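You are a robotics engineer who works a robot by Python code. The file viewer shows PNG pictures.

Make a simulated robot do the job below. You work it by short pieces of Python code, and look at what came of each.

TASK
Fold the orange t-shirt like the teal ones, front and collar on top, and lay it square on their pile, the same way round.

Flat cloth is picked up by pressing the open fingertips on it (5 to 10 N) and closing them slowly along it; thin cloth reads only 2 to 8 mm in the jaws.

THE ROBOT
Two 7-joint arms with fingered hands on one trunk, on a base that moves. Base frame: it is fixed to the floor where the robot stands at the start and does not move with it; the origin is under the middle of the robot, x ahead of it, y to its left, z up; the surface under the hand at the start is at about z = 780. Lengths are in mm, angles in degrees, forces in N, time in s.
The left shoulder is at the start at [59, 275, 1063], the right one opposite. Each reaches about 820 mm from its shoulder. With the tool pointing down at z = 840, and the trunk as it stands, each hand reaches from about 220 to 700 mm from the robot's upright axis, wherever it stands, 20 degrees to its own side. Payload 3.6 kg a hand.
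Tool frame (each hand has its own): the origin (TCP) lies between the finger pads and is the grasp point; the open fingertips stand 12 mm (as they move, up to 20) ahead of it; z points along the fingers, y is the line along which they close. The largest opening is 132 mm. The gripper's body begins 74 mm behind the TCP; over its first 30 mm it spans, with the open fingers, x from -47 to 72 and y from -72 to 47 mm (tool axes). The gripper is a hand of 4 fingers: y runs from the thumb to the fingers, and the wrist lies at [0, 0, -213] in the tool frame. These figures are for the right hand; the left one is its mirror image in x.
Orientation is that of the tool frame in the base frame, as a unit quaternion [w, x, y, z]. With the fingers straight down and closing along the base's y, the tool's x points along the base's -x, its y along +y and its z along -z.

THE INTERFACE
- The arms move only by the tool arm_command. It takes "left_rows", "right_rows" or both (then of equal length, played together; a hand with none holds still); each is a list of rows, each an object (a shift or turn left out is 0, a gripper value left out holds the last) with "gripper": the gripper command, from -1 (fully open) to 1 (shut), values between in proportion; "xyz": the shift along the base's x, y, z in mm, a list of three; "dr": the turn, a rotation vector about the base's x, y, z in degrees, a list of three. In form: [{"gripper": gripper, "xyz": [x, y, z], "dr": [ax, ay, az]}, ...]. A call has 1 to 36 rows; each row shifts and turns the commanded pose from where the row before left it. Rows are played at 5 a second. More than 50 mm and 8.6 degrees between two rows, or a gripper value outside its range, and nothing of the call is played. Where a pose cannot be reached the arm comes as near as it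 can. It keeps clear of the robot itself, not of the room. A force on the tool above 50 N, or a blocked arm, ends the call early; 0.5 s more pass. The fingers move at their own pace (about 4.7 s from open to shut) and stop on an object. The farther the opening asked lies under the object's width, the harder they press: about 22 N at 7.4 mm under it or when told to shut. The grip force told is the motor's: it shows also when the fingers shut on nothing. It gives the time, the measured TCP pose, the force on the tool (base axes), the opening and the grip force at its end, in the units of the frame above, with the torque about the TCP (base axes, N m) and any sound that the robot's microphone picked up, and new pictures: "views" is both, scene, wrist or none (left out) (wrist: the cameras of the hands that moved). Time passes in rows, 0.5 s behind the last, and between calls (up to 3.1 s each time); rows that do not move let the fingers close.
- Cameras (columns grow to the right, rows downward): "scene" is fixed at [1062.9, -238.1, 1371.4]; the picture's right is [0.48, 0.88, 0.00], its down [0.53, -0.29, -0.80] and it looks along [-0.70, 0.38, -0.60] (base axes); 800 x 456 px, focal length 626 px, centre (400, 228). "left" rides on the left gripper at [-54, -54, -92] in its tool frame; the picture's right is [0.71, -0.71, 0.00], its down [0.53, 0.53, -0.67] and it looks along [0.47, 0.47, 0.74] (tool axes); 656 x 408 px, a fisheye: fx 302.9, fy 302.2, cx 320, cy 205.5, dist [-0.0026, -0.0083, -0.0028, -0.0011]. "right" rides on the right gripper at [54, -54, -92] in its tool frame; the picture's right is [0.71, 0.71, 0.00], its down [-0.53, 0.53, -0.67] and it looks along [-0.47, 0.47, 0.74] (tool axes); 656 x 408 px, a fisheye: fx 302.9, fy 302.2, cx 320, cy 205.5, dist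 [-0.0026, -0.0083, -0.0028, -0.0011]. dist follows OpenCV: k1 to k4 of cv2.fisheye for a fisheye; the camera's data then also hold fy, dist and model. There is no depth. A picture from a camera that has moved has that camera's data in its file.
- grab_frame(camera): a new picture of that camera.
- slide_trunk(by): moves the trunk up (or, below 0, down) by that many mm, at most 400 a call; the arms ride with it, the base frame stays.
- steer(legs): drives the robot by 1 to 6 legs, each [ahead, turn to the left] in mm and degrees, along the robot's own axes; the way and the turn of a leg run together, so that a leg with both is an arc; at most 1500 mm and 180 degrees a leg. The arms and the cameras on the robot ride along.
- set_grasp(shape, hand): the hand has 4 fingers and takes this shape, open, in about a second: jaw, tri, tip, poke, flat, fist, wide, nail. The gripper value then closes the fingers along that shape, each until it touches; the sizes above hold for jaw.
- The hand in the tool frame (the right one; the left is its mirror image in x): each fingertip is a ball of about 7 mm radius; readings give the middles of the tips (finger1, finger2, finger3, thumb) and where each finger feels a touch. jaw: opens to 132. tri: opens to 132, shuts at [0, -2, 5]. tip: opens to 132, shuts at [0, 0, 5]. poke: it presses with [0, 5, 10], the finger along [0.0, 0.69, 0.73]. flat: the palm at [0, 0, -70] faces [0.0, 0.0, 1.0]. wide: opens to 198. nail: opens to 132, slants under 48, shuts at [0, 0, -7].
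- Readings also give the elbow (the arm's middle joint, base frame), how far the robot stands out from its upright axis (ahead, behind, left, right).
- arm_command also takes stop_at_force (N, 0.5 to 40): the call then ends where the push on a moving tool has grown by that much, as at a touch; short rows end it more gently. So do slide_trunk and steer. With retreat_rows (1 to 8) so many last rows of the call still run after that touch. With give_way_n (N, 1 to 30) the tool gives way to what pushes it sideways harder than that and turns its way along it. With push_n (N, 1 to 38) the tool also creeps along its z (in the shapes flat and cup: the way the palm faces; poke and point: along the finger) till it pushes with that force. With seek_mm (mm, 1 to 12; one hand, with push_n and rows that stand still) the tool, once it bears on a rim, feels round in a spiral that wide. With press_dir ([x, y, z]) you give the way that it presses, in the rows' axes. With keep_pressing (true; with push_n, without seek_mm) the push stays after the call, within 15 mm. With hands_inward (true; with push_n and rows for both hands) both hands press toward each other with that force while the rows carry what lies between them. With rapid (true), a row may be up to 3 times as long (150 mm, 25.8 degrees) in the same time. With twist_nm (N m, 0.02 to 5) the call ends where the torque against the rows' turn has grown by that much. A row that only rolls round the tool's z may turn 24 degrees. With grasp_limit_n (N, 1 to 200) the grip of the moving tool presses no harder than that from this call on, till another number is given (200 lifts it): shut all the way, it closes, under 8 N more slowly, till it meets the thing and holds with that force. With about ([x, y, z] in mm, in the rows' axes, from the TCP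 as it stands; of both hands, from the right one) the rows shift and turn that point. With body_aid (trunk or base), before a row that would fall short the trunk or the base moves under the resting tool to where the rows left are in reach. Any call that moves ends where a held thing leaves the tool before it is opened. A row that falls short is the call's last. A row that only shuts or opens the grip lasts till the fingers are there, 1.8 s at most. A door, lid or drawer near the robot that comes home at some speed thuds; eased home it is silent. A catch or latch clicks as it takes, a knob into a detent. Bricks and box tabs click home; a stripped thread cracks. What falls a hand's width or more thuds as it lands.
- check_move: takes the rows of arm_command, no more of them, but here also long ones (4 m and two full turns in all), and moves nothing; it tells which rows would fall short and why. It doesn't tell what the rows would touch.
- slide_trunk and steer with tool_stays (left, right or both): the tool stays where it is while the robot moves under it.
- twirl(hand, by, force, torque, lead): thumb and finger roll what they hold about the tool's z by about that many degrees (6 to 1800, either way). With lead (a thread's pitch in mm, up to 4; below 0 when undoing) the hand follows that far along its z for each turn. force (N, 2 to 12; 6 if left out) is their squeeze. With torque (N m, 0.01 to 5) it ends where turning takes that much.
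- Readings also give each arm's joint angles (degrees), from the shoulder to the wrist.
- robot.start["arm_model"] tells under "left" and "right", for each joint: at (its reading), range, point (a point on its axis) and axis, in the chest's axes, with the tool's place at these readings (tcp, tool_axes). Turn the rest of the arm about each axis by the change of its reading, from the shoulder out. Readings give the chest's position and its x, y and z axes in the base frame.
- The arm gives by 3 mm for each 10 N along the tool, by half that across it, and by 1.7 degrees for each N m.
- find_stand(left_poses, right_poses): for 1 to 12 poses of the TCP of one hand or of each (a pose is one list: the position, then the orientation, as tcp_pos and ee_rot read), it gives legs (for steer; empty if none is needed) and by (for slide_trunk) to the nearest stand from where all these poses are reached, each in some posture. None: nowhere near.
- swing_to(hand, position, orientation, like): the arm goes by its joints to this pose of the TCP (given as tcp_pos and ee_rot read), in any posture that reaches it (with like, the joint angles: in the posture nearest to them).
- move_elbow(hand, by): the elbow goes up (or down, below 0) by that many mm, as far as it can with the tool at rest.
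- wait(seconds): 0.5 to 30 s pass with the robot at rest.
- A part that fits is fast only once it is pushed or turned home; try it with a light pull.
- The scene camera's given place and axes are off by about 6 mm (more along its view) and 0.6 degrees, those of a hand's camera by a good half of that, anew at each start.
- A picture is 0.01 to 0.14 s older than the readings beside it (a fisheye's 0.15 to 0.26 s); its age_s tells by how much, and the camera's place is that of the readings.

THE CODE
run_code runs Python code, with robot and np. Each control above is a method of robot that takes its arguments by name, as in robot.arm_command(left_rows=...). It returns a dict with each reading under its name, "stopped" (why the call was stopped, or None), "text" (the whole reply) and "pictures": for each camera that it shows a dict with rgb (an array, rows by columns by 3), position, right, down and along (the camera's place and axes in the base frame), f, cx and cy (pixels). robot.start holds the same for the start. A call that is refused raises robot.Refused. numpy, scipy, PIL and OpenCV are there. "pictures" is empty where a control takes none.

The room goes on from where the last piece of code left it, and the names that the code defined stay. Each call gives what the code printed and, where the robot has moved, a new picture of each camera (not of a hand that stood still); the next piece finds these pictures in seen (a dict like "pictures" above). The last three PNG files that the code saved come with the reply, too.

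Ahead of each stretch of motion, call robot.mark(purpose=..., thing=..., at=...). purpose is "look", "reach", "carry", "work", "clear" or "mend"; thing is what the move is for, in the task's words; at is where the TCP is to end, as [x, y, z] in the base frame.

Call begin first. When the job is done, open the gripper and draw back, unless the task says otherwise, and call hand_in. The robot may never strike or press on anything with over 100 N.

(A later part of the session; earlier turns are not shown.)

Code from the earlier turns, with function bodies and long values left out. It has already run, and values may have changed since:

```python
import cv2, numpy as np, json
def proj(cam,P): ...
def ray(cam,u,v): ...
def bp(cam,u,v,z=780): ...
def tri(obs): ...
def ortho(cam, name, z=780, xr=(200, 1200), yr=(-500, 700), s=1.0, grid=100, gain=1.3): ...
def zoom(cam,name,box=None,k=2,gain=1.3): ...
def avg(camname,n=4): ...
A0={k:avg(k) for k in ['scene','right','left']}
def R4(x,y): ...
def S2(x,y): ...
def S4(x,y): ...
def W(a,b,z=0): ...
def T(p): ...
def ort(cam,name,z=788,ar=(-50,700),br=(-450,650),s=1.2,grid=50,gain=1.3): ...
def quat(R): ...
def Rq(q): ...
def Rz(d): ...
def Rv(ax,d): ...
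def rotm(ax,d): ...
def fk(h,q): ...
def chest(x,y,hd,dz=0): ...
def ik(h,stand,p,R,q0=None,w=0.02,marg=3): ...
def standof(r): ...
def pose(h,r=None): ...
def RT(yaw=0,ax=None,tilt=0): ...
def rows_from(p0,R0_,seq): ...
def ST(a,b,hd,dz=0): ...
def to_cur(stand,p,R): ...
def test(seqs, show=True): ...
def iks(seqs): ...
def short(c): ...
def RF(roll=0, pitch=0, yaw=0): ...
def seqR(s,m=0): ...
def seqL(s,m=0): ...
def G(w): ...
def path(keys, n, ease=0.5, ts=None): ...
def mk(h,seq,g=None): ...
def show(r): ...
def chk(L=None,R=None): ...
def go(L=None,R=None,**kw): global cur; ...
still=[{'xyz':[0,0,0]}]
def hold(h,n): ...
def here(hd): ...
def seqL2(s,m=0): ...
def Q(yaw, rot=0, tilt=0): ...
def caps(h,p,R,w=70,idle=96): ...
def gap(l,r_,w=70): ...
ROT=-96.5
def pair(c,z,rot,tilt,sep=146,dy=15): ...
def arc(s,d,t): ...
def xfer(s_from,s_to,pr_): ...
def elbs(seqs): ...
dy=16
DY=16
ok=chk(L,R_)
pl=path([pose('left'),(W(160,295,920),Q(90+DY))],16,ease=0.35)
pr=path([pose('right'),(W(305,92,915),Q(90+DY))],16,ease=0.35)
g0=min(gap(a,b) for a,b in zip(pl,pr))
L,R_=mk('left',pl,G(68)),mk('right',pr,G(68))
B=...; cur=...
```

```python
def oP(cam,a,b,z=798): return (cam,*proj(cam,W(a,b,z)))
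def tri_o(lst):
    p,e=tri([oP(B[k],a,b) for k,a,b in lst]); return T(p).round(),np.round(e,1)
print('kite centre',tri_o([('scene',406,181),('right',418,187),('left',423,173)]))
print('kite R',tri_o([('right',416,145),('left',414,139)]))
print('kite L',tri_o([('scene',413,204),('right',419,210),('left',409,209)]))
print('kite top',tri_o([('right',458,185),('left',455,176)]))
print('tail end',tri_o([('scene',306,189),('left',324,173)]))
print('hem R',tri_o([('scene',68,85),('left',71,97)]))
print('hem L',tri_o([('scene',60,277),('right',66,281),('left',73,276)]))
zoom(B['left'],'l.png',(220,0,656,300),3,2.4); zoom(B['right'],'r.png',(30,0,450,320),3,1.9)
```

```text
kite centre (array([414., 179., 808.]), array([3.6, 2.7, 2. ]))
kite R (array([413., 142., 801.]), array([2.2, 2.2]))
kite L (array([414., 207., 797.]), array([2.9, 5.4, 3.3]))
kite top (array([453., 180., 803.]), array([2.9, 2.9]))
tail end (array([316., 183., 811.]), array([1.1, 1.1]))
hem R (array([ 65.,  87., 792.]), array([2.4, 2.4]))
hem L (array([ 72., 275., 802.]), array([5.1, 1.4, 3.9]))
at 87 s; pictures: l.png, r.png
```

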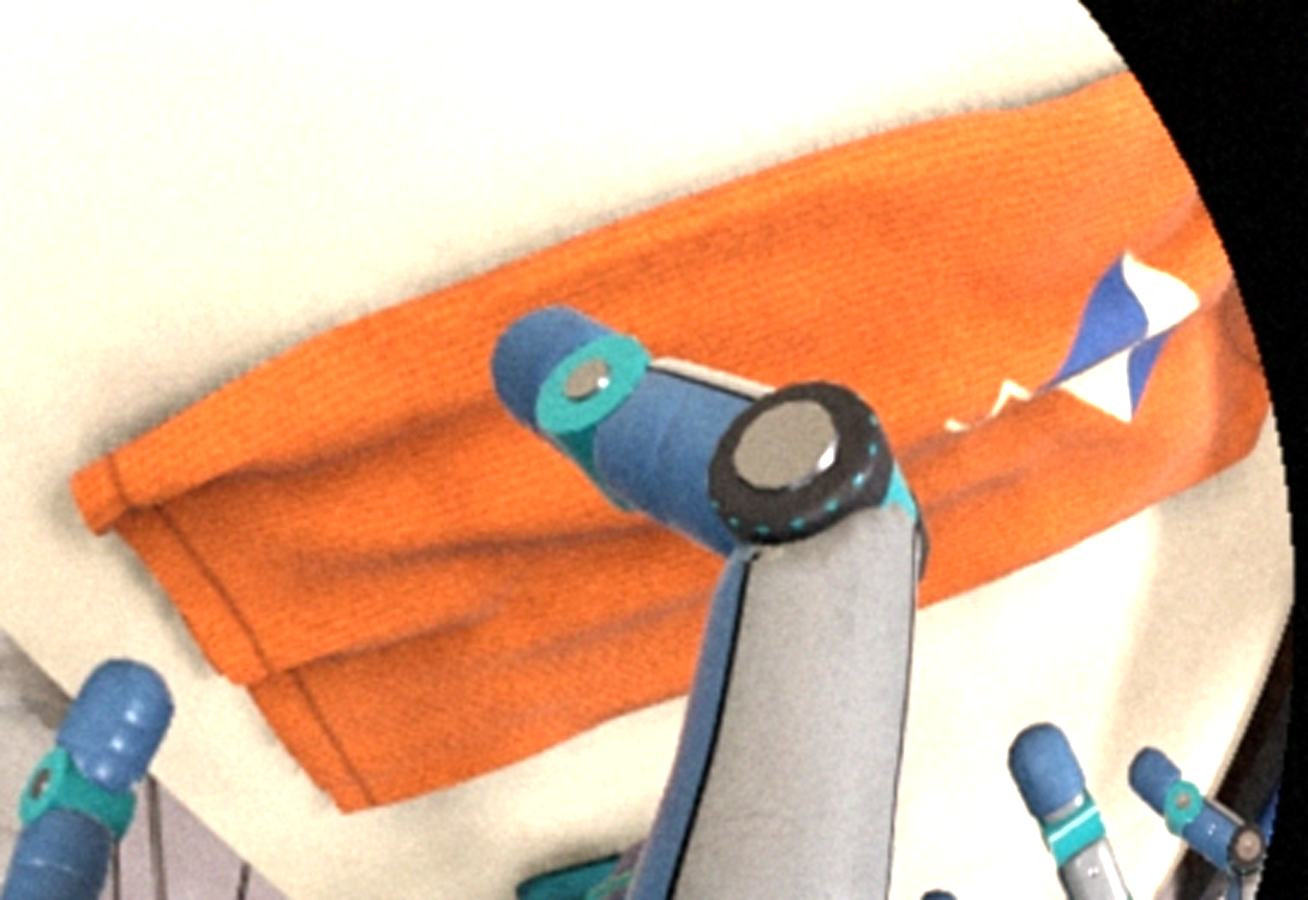

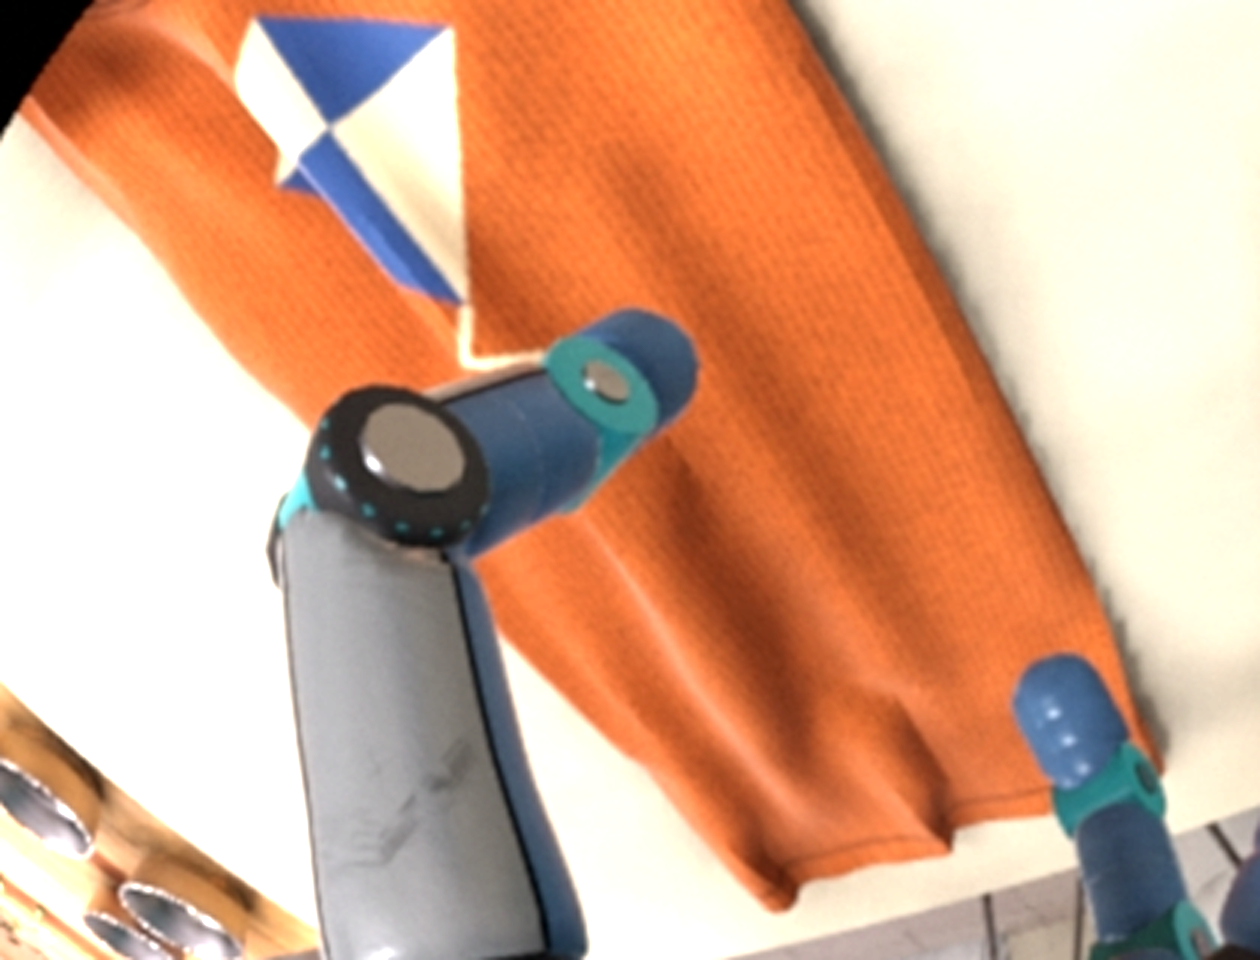

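```python
Qg=Q(90+DY)
pl=path([pose('left'),(W(262,312,890),Qg),(W(300,288,862),Qg),(W(299,243,828),Qg)],13,ease=0.6,ts=[0,0.4,0.66,1])
pr=path([pose('right'),(W(299,92,862),Qg),(W(298,101,830),Qg)],13,ease=0.6,ts=[0,0.66,1])
gs=[round(gap(a,b)) for a,b in zip(pl,pr)]; print(gs)
L,R_=mk('left',pl),mk('right',pr)
if chk(L,R_) and min(gs)>8:
    r=go(L,R_,views='both')
    B={k:avg(k,2) for k in ['scene','right','left']}
    ort(B['right'],'r.png',z=793,ar=(170,430),br=(30,330),s=3,gain=1.7);ort(B['left'],'l.png',z=793,ar=(170,430),br=(30,330),s=3,gain=2)
```

```text
[61, 44, 27, 16, 15, 22, 30, 35, 34, 31, 24, 18, 14]
every row is in reach
t 89.8 stopped None
left [298.8 242.7 827.5] z-axis [-0.001  0.003] yaw 105.9 F [-0.3, 0.1, -0.4] w 67.5 gf 0.1 q [ 90  15 -84  63 -88  78  60] elb [  74.  415. 1101.]
right [298.  100.8 830.5] z-axis [ 0.002 -0.001] yaw 106.0 F [0.1, -0.9, 0.1] w 66.7 gf 0.1 q [  77   43  -75   99   82  -83 -103] elb [ 285. -187. 1083.]
   left joints allow a turn about the tool's z of [230.0, -110.0]
   right joints allow a turn about the tool's z of [280.0, -70.0]
chest [232.5, 98.5, 1107.5]
at 90 s; pictures: scene, right, left, r.png, l.png
```

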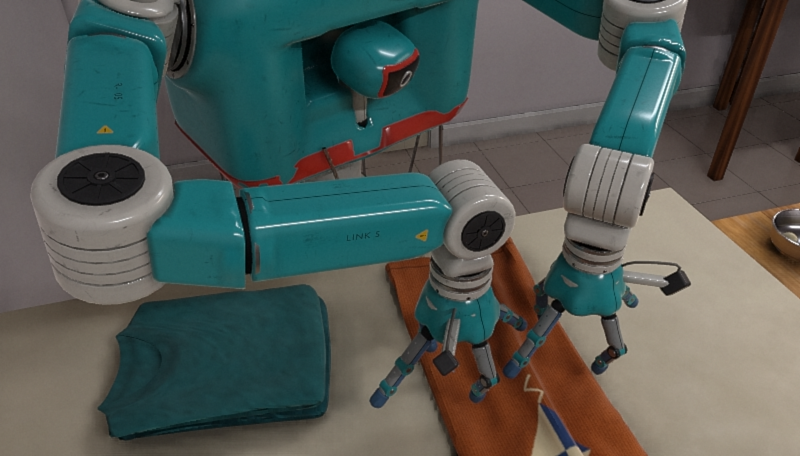

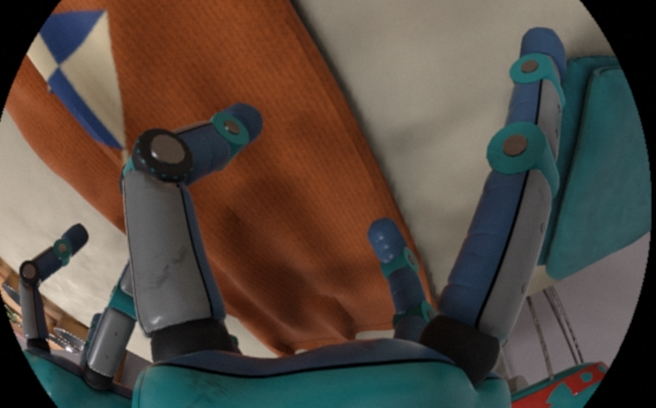

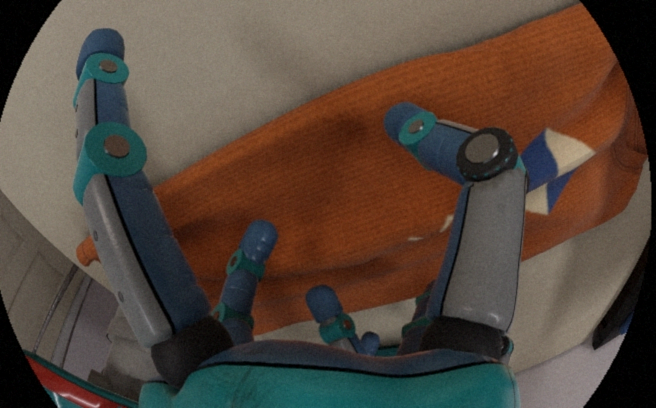

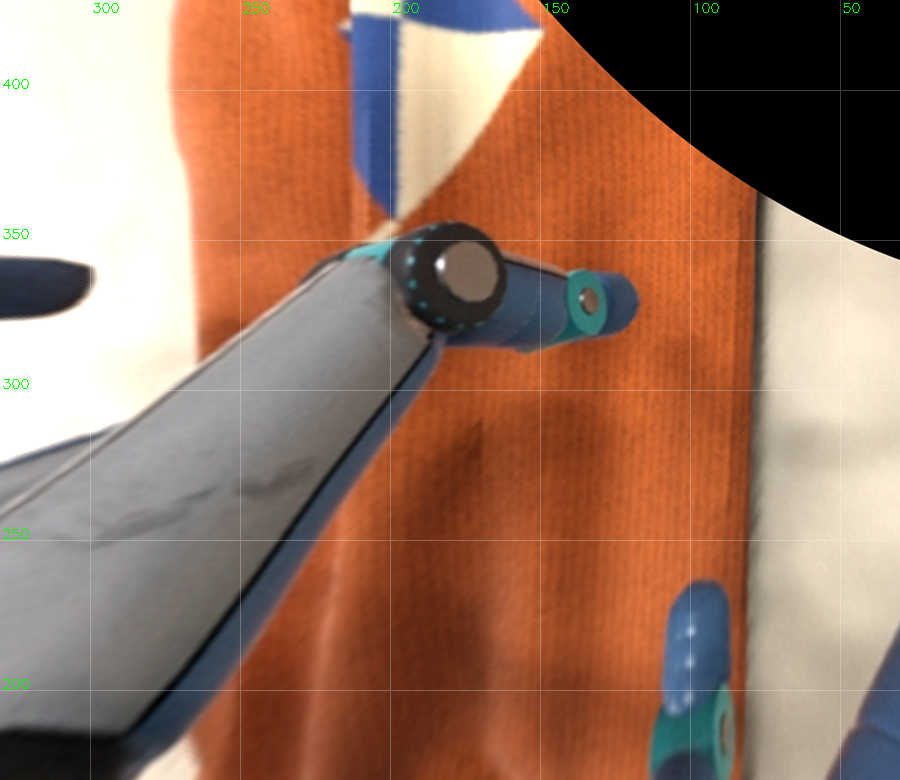

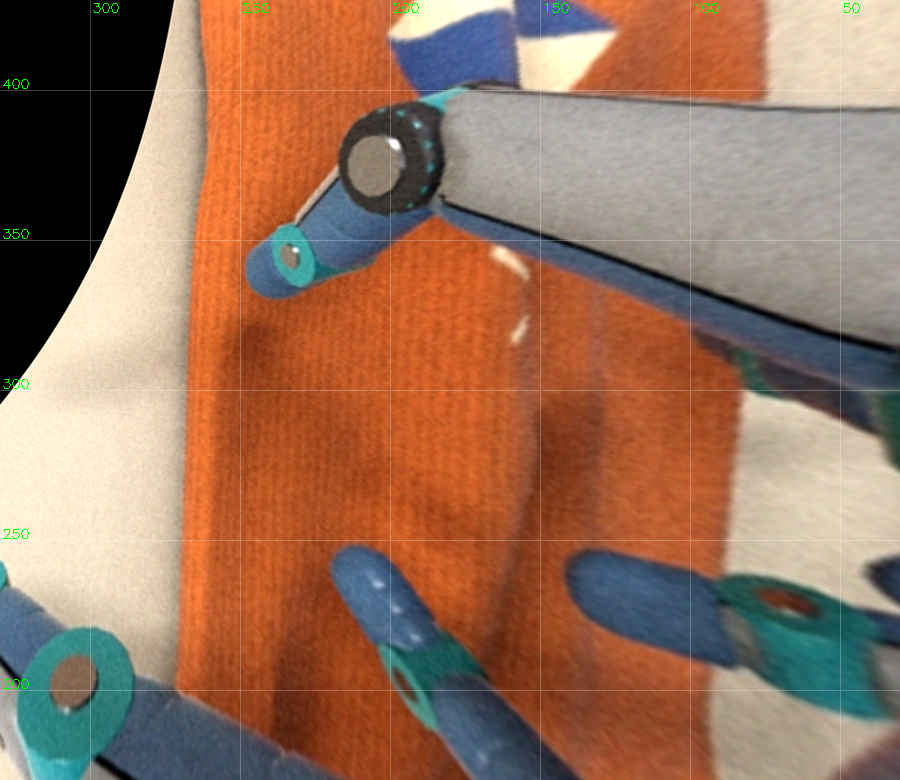

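```python
pl=path([pose('left'),(W(298,242,805),Qg)],3); pr=path([pose('right'),(W(298,102,806),Qg)],3)
r=go(mk('left',pl),mk('right',pr))
r=go(still*7,still*7,push_n=9)
if r['stopped'] is None and 6<r['left_force'][2]<12 and 6<r['right_force'][2]<12:
    rows=[{'gripper':G(w)} for w in [63,59,55,51,47,43,39,35,31,27,23,19,15]]+[{'gripper':1.0},{'gripper':1.0},{'gripper':1.0}]
    r=go(rows,rows,push_n=9,views='both'); print(r['left_fingertips'],r['right_fingertips'])
    B={k:avg(k,2) for k in ['scene','right','left']}
    zoom(B['right'],'r.png',(100,20,560,340),3,1.9); zoom(B['left'],'l.png',(100,20,560,340),3,2.3); zoom(B['scene'],'s.png',(360,220,680,456),4,1.8)
```

```text
t 91.0 stopped None
left [298.2 242.5 805.2] z-axis [-0.001  0.003] yaw 105.9 F [-0.2, 0.2, 0.0] w 67.5 gf 0.0 q [ 88  14 -86  61 -89  76  59] elb [  72.  412. 1088.]
right [298.4 102.3 805.7] z-axis [ 0.002 -0.001] yaw 106.0 F [0.1, -0.3, -0.1] w 66.7 gf 0.1 q [  74   41  -77   98   80  -81 -103] elb [ 283. -183. 1069.]
   left joints allow a turn about the tool's z of [230.0, -110.0]
   right joints allow a turn about the tool's z of [290.0, -70.0]
chest [232.5, 98.4, 1107.5]
t 92.9 stopped None
left [298.2 242.6 796.8] z-axis [-0.007 -0.   ] yaw 105.9 F [-0.5, 2.1, 9.8] w 67.5 gf 0.1 q [ 87  13 -86  59 -89  76  58] elb [  72.  407. 1082.]
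right [298.3 102.6 798.2] z-axis [0.01  0.005] yaw 106.0 F [0.0, -1.9, 9.9] w 66.7 gf 0.0 q [  74   41  -77   97   79  -80 -103] elb [ 283. -183. 1064.]
   left_mean force [-0.43, 1.37, 6.19]
   right_mean force [0.1, -1.25, 6.14]
   left joints allow a turn about the tool's z of [230.0, -110.0]
   right joints allow a turn about the tool's z of [290.0, -70.0]
chest [231.1, 98.4, 1107.6]
t 101.6 stopped None
left [299.1 242.3 792.7] z-axis [ 0.004 -0.   ] yaw 105.9 F [-0.2, 0.3, 8.8] w 16.4 gf 21.9 q [ 86  13 -86  60 -90  75  58] elb [  72.  408. 1080.]
right [298.6 104.1 794.7] z-axis [0.008 0.005] yaw 106.1 F [2.8, -0.6, 8.8] w 15.6 gf 22.1 q [  73   40  -77   97   78  -80 -103] elb [ 282. -181. 1062.]
   left_mean force [-0.15, 0.36, 8.76]
   right_mean force [0.98, -0.68, 8.63]
   left joints allow a turn about the tool's z of [230.0, -110.0]
   right joints allow a turn about the tool's z of [290.0, -70.0]
chest [231.4, 98.4, 1107.5]
[[-80.2, 0.2, 2.5], [0.4, 7.9, 0.3], [81.4, 0.1, 1.2], [-0.4, -7.1, 2.2]] [[78.2, 0.7, 2.8], [0.5, 9.2, 1.8], [-78.1, -0.3, 2.9], [-0.1, -7.4, 0.4]]
at 102 s; pictures: scene, right, left, r.png, l.png, s.png
```

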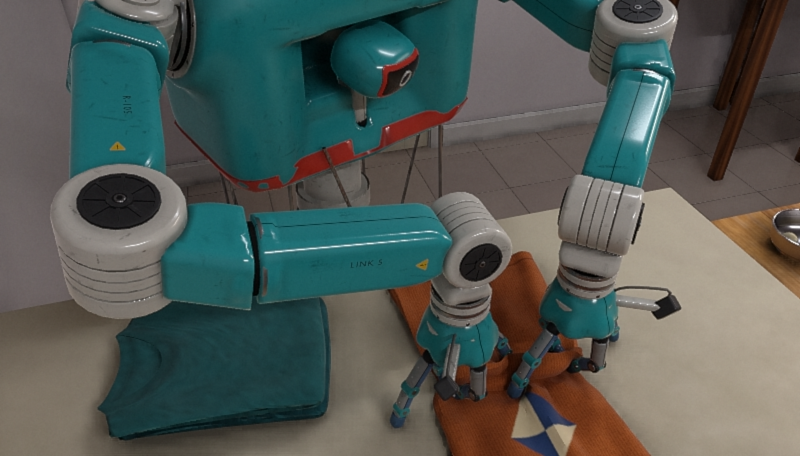

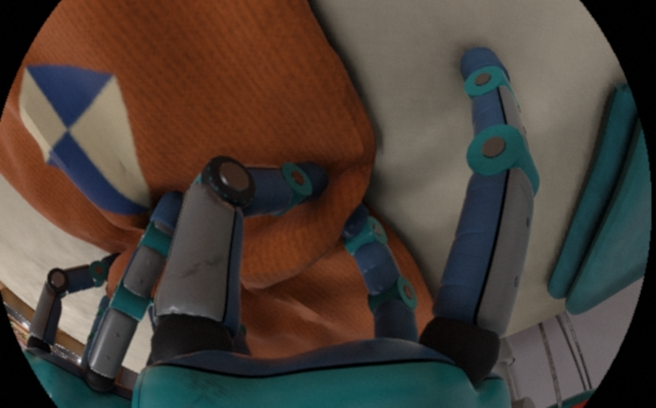

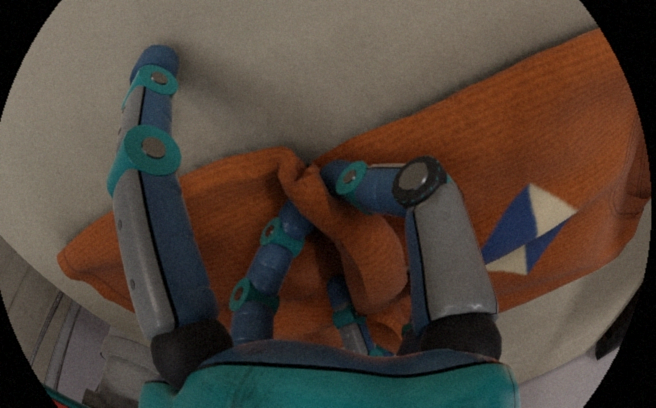

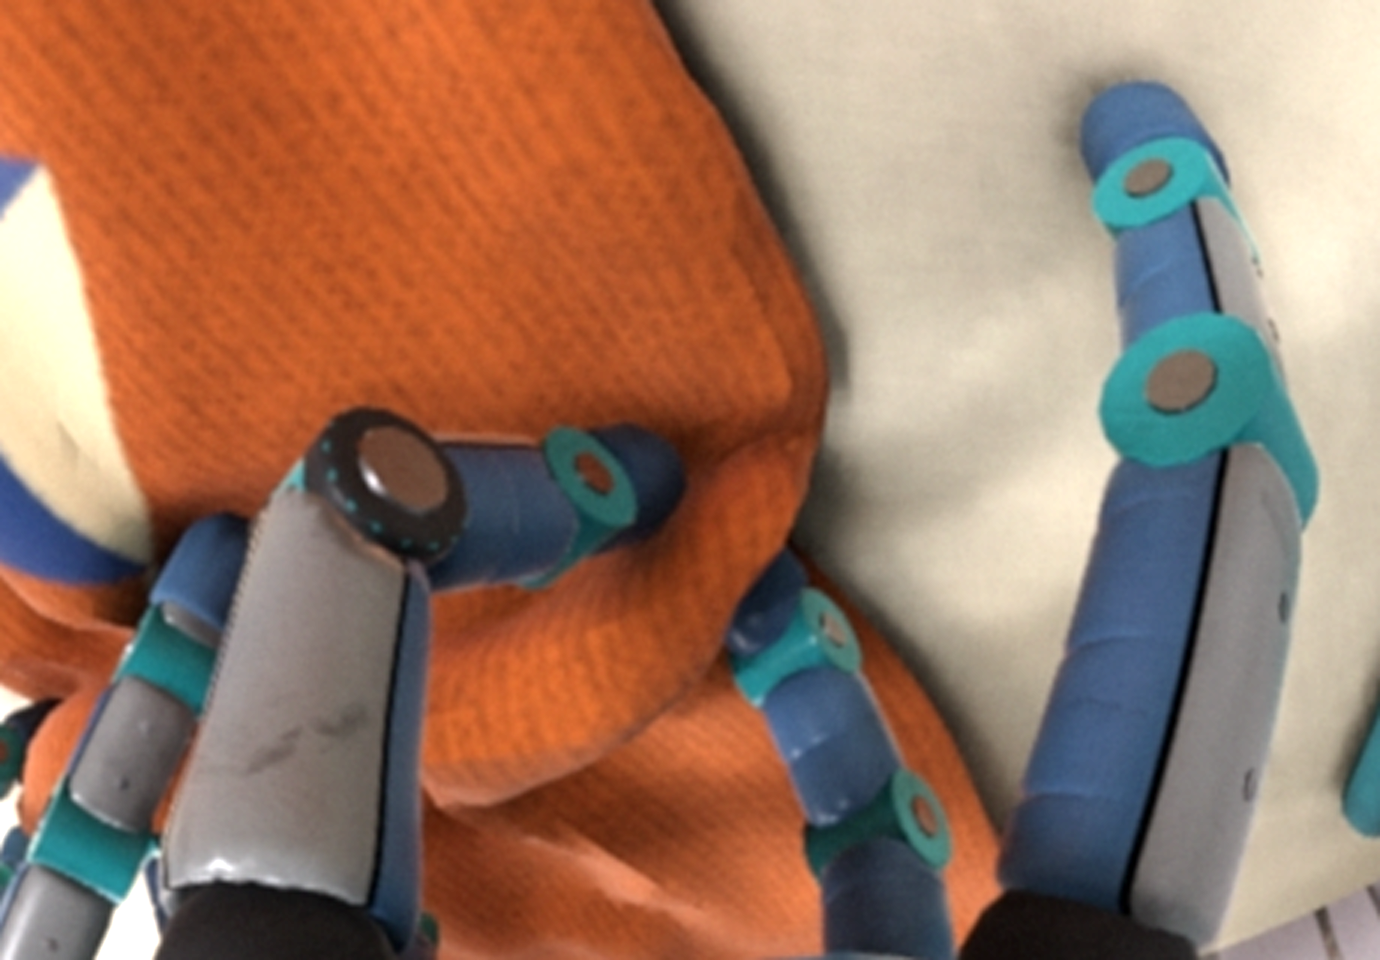

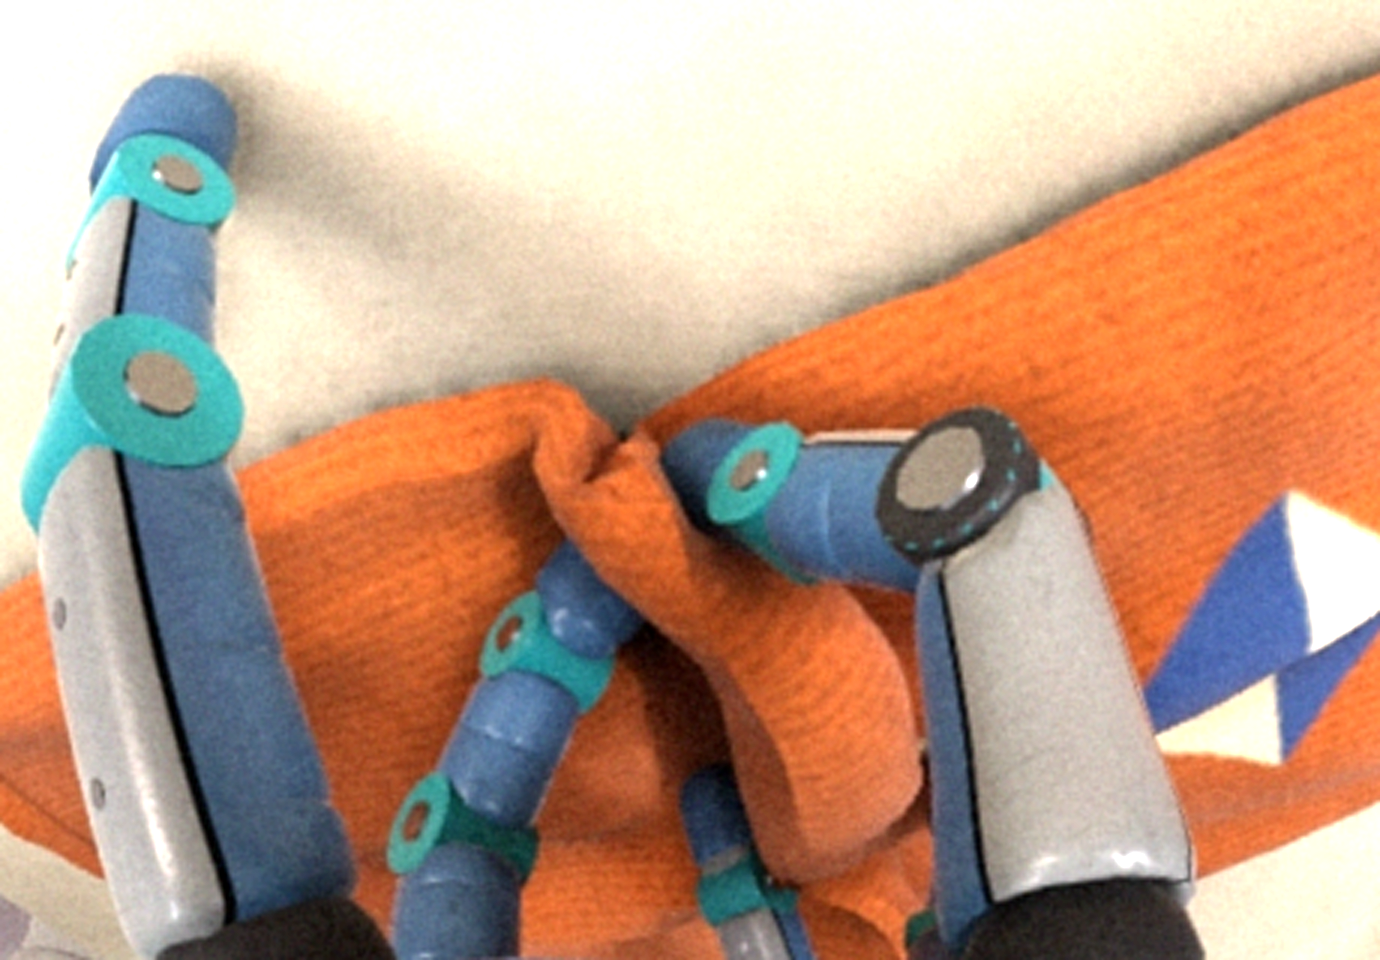

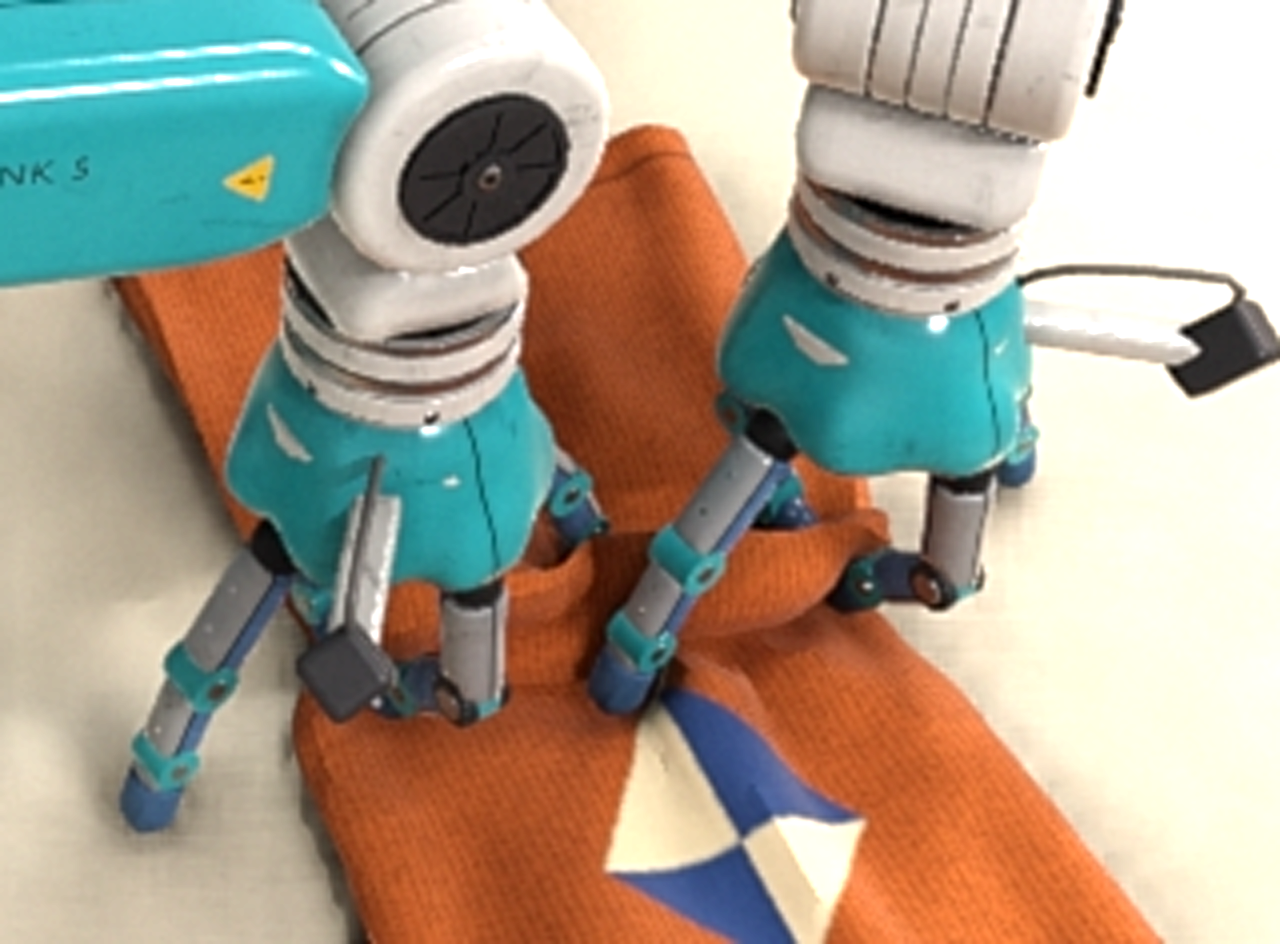

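```python
robot.mark(purpose='work',thing='orange t-shirt, fold in half',at=list(W(318,110,1040)))
def pair2(c,z,rot,tilt,sep=148):
    l,r_=pair(c,z,rot,tilt,sep,DY); return l,(r_[0]+[0,0,2],r_[1])
ks=[(pose('left'),pose('right')),pair2((299,173),825,0,0,143),pair2((305,175),930,0,4,149),pair2((315,180),1040,0,10,149)]
pl=path([k[0] for k in ks],22,ease=0.8); pr=path([k[1] for k in ks],22,ease=0.8)
L,R_=mk('left',pl),mk('right',pr)
if chk(L,R_):
    r=go(L,R_,views='both'); print(r['left_fingertips'],r['right_fingertips'])
    B={k:avg(k,2) for k in ['scene','right','left']}
    zoom(B['right'],'r.png',(100,20,560,340),3,1.9); zoom(B['left'],'l.png',(100,20,560,340),3,2.3); zoom(B['scene'],'s.png',(360,100,760,456),3,1.8)
```

```text
every row is in reach
t 107.5 stopped None
left [ 314.3  255.  1035.6] z-axis [ 0.171 -0.003] yaw 106.3 F [-0.6, -0.5, -1.2] w 15.2 gf 22.0 q [106  26 -75  70 -82  88  61] elb [  55.  439. 1215.]
right [ 314.1  103.3 1036.6] z-axis [ 0.162 -0.005] yaw 106.3 F [0.1, -0.4, -0.5] w 15.6 gf 21.9 q [  96   48  -65  100   94 -100 -102] elb [ 280. -181. 1196.]
   left joints allow a turn about the tool's z of [230.0, -110.0]
   right joints allow a turn about the tool's z of [270.0, -70.0]
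chest [232.6, 98.4, 1107.7]
[[-75.8, 0.5, 4.4], [0.4, 7.9, 0.3], [75.9, -0.4, 3.9], [-0.4, -7.1, 2.2]] [[76.6, -0.4, 4.1], [0.5, 9.2, 1.8], [-74.8, -0.2, 4.2], [-1.3, -8.0, 2.2]]
at 108 s; pictures: scene, right, left, r.png, l.png, s.png
```

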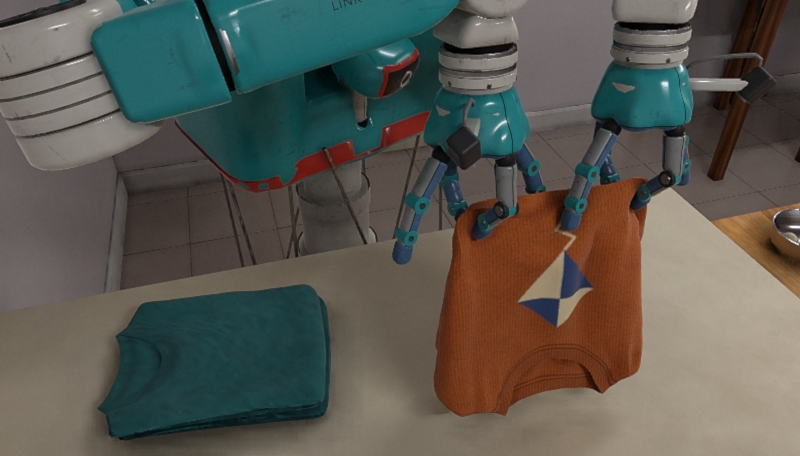

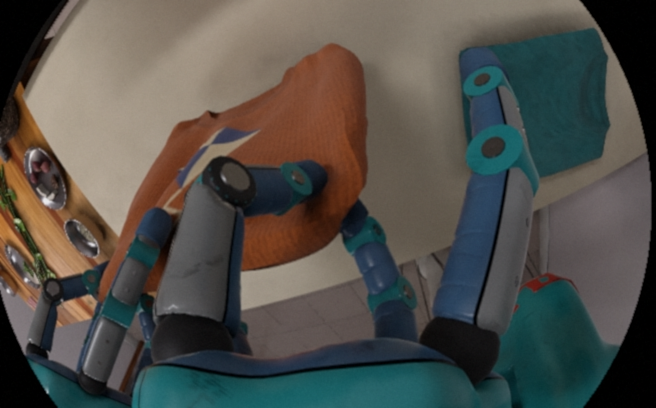

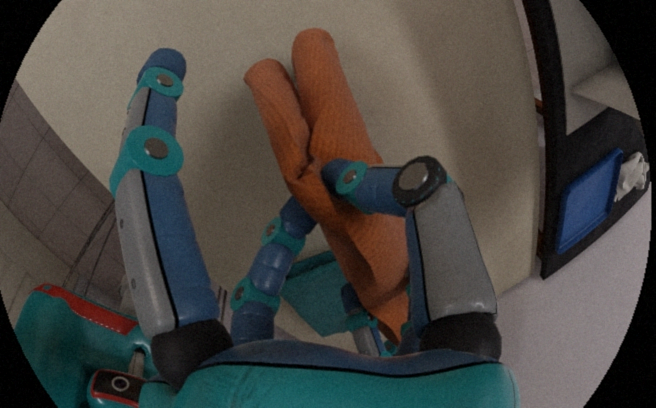

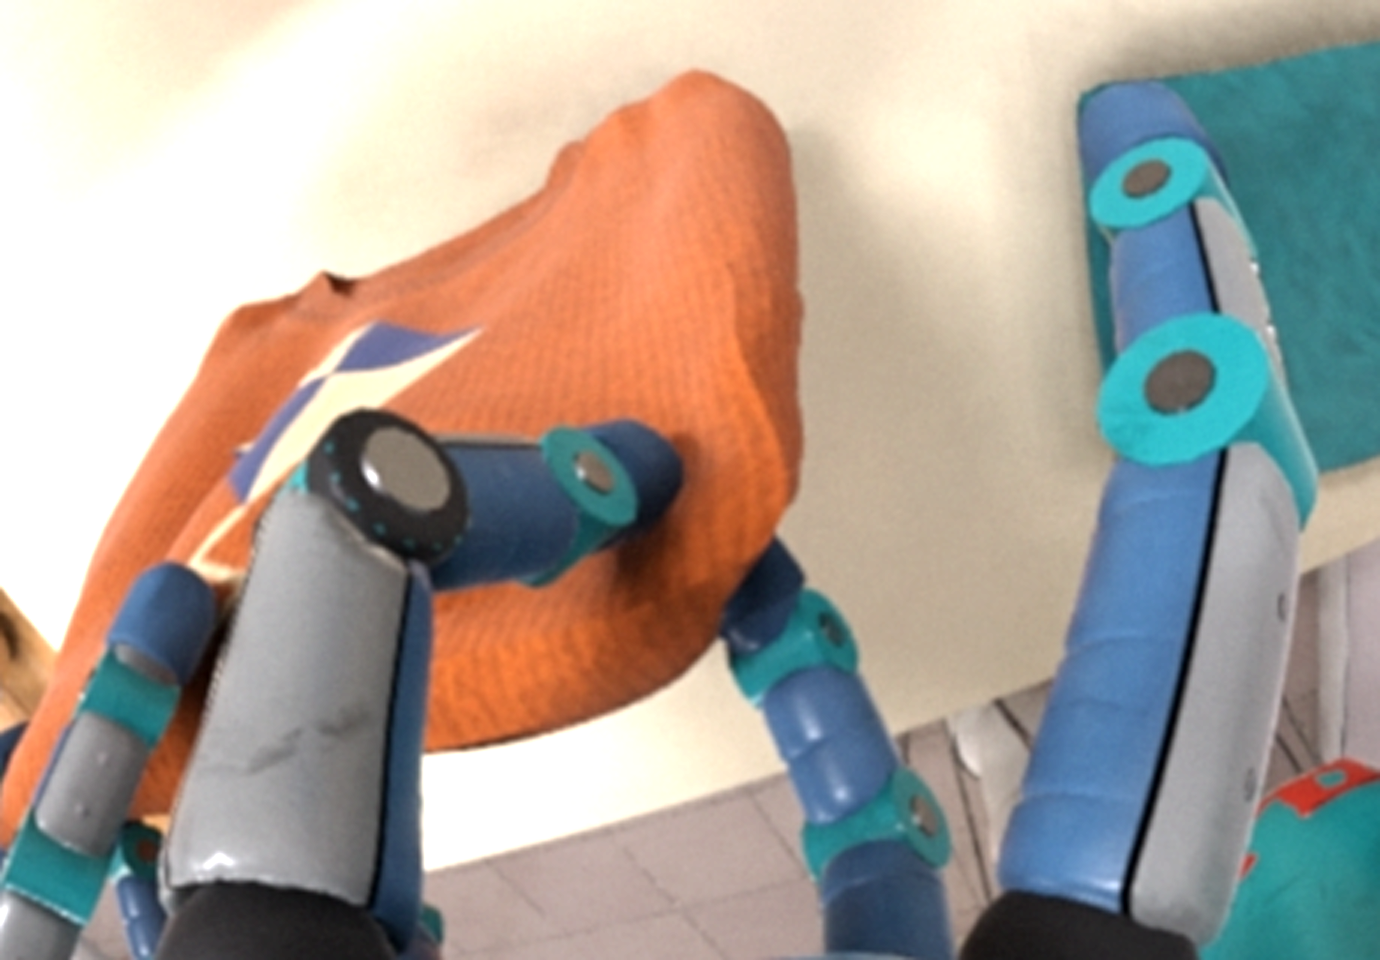

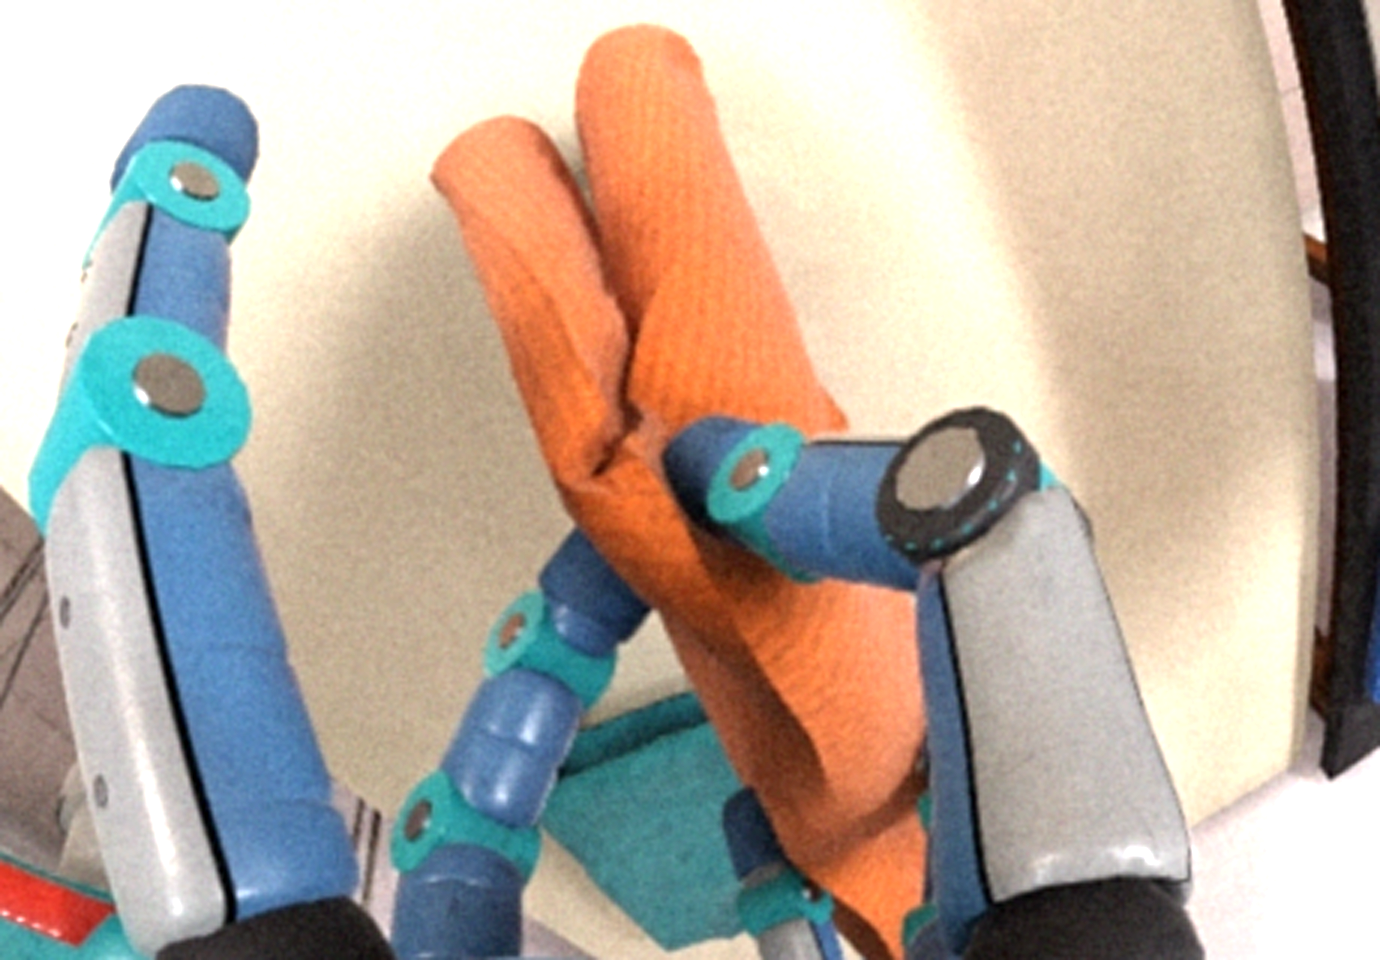

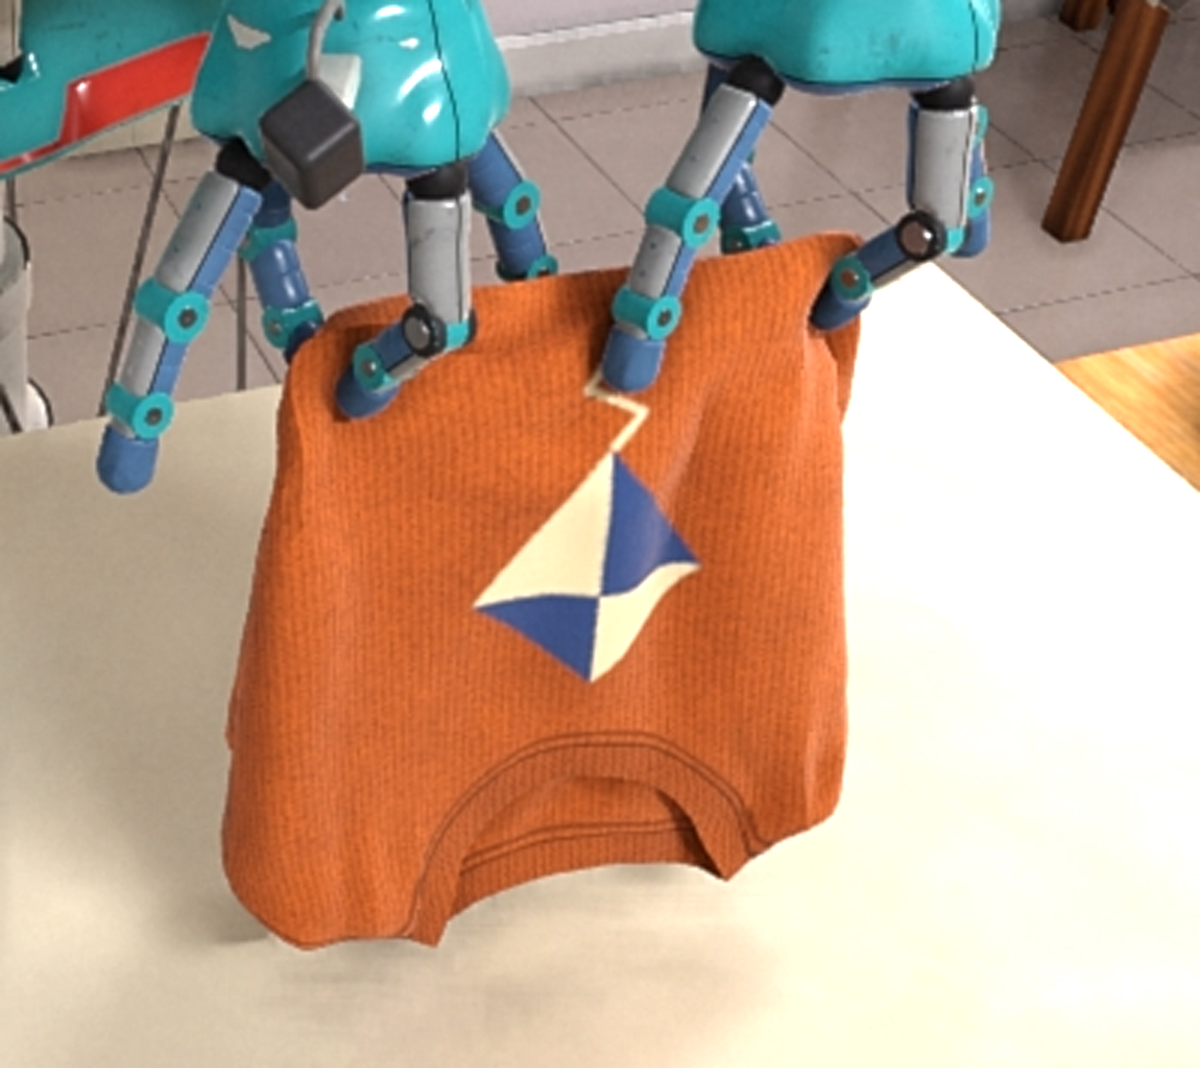

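```python
def Z3(x,y,ox,oy): return (ox+(x+.5)/3-.5,oy+(y+.5)/3-.5)
sc2,rc2,lc2=B['scene'],B['right'],B['left']
for nm,obs in {'neckR':[(sc2,*Z3(436,946,360,100)),(rc2,*Z3(566,146,100,20))],'neckL':[(sc2,*Z3(727,880,360,100)),(rc2,*Z3(325,272,100,20))],
  'shR':[(sc2,*Z3(305,948,360,100)),(rc2,*Z3(695,70,100,20))],'shL':[(sc2,*Z3(835,812,360,100)),(rc2,*Z3(238,307,100,20))],'shL2':[(sc2,*Z3(843,780,360,100)),(lc2,*Z3(660,26,100,20))],
  'kiteR':[(sc2,*Z3(475,606,360,100)),(rc2,*Z3(486,328,100,20))],'hemR':[(sc2,*Z3(230,745,360,100)),(rc2,*Z3(802,300,100,20))]}.items():
    p,e=tri(obs); print(nm,T(p).round(),np.round(e,1))
for z in [820,830,840]: print(z,T(bp(lc2,*Z3(510,115,100,20),z)).round(),T(bp(lc2,*Z3(432,175,100,20),z)).round(),T(bp(lc2,*Z3(640,24,100,20),z)).round())
ort(rc2,'r.png',z=822,ar=(0,350),br=(-350,50),s=2.5,gain=2.2); ort(A0['right'],'r0.png',z=822,ar=(0,350),br=(-350,50),s=2.5,gain=2.0)
print('wall',T(bp(lc2,500,291,783)).round(),T(bp(lc2,533,277,783)).round())
zoom(lc2,'l.png',(400,150,656,408),3,2.2)
```

```text
neckR [355. 138. 805.] [2.5 2.5]
neckL [364. 247. 813.] [0.7 0.7]
shR [358.  84. 830.] [1.2 1.2]
shL [373. 272. 848.] [4. 4.]
shL2 [362. 286. 852.] [0. 0.]
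kiteR [334. 144. 952.] [1.2 1.2]
hemR [272.  88. 838.] [1.5 1.5]
820 [307. 281. 820.] [274. 279. 820.] [360. 286. 820.]
830 [308. 283. 830.] [276. 280. 830.] [359. 287. 830.]
840 [309. 284. 840.] [278. 281. 840.] [359. 288. 840.]
wall [ 519. -507.  783.] [ 643. -554.  783.]
at 108 s; pictures: r.png, r0.png, l.png
```

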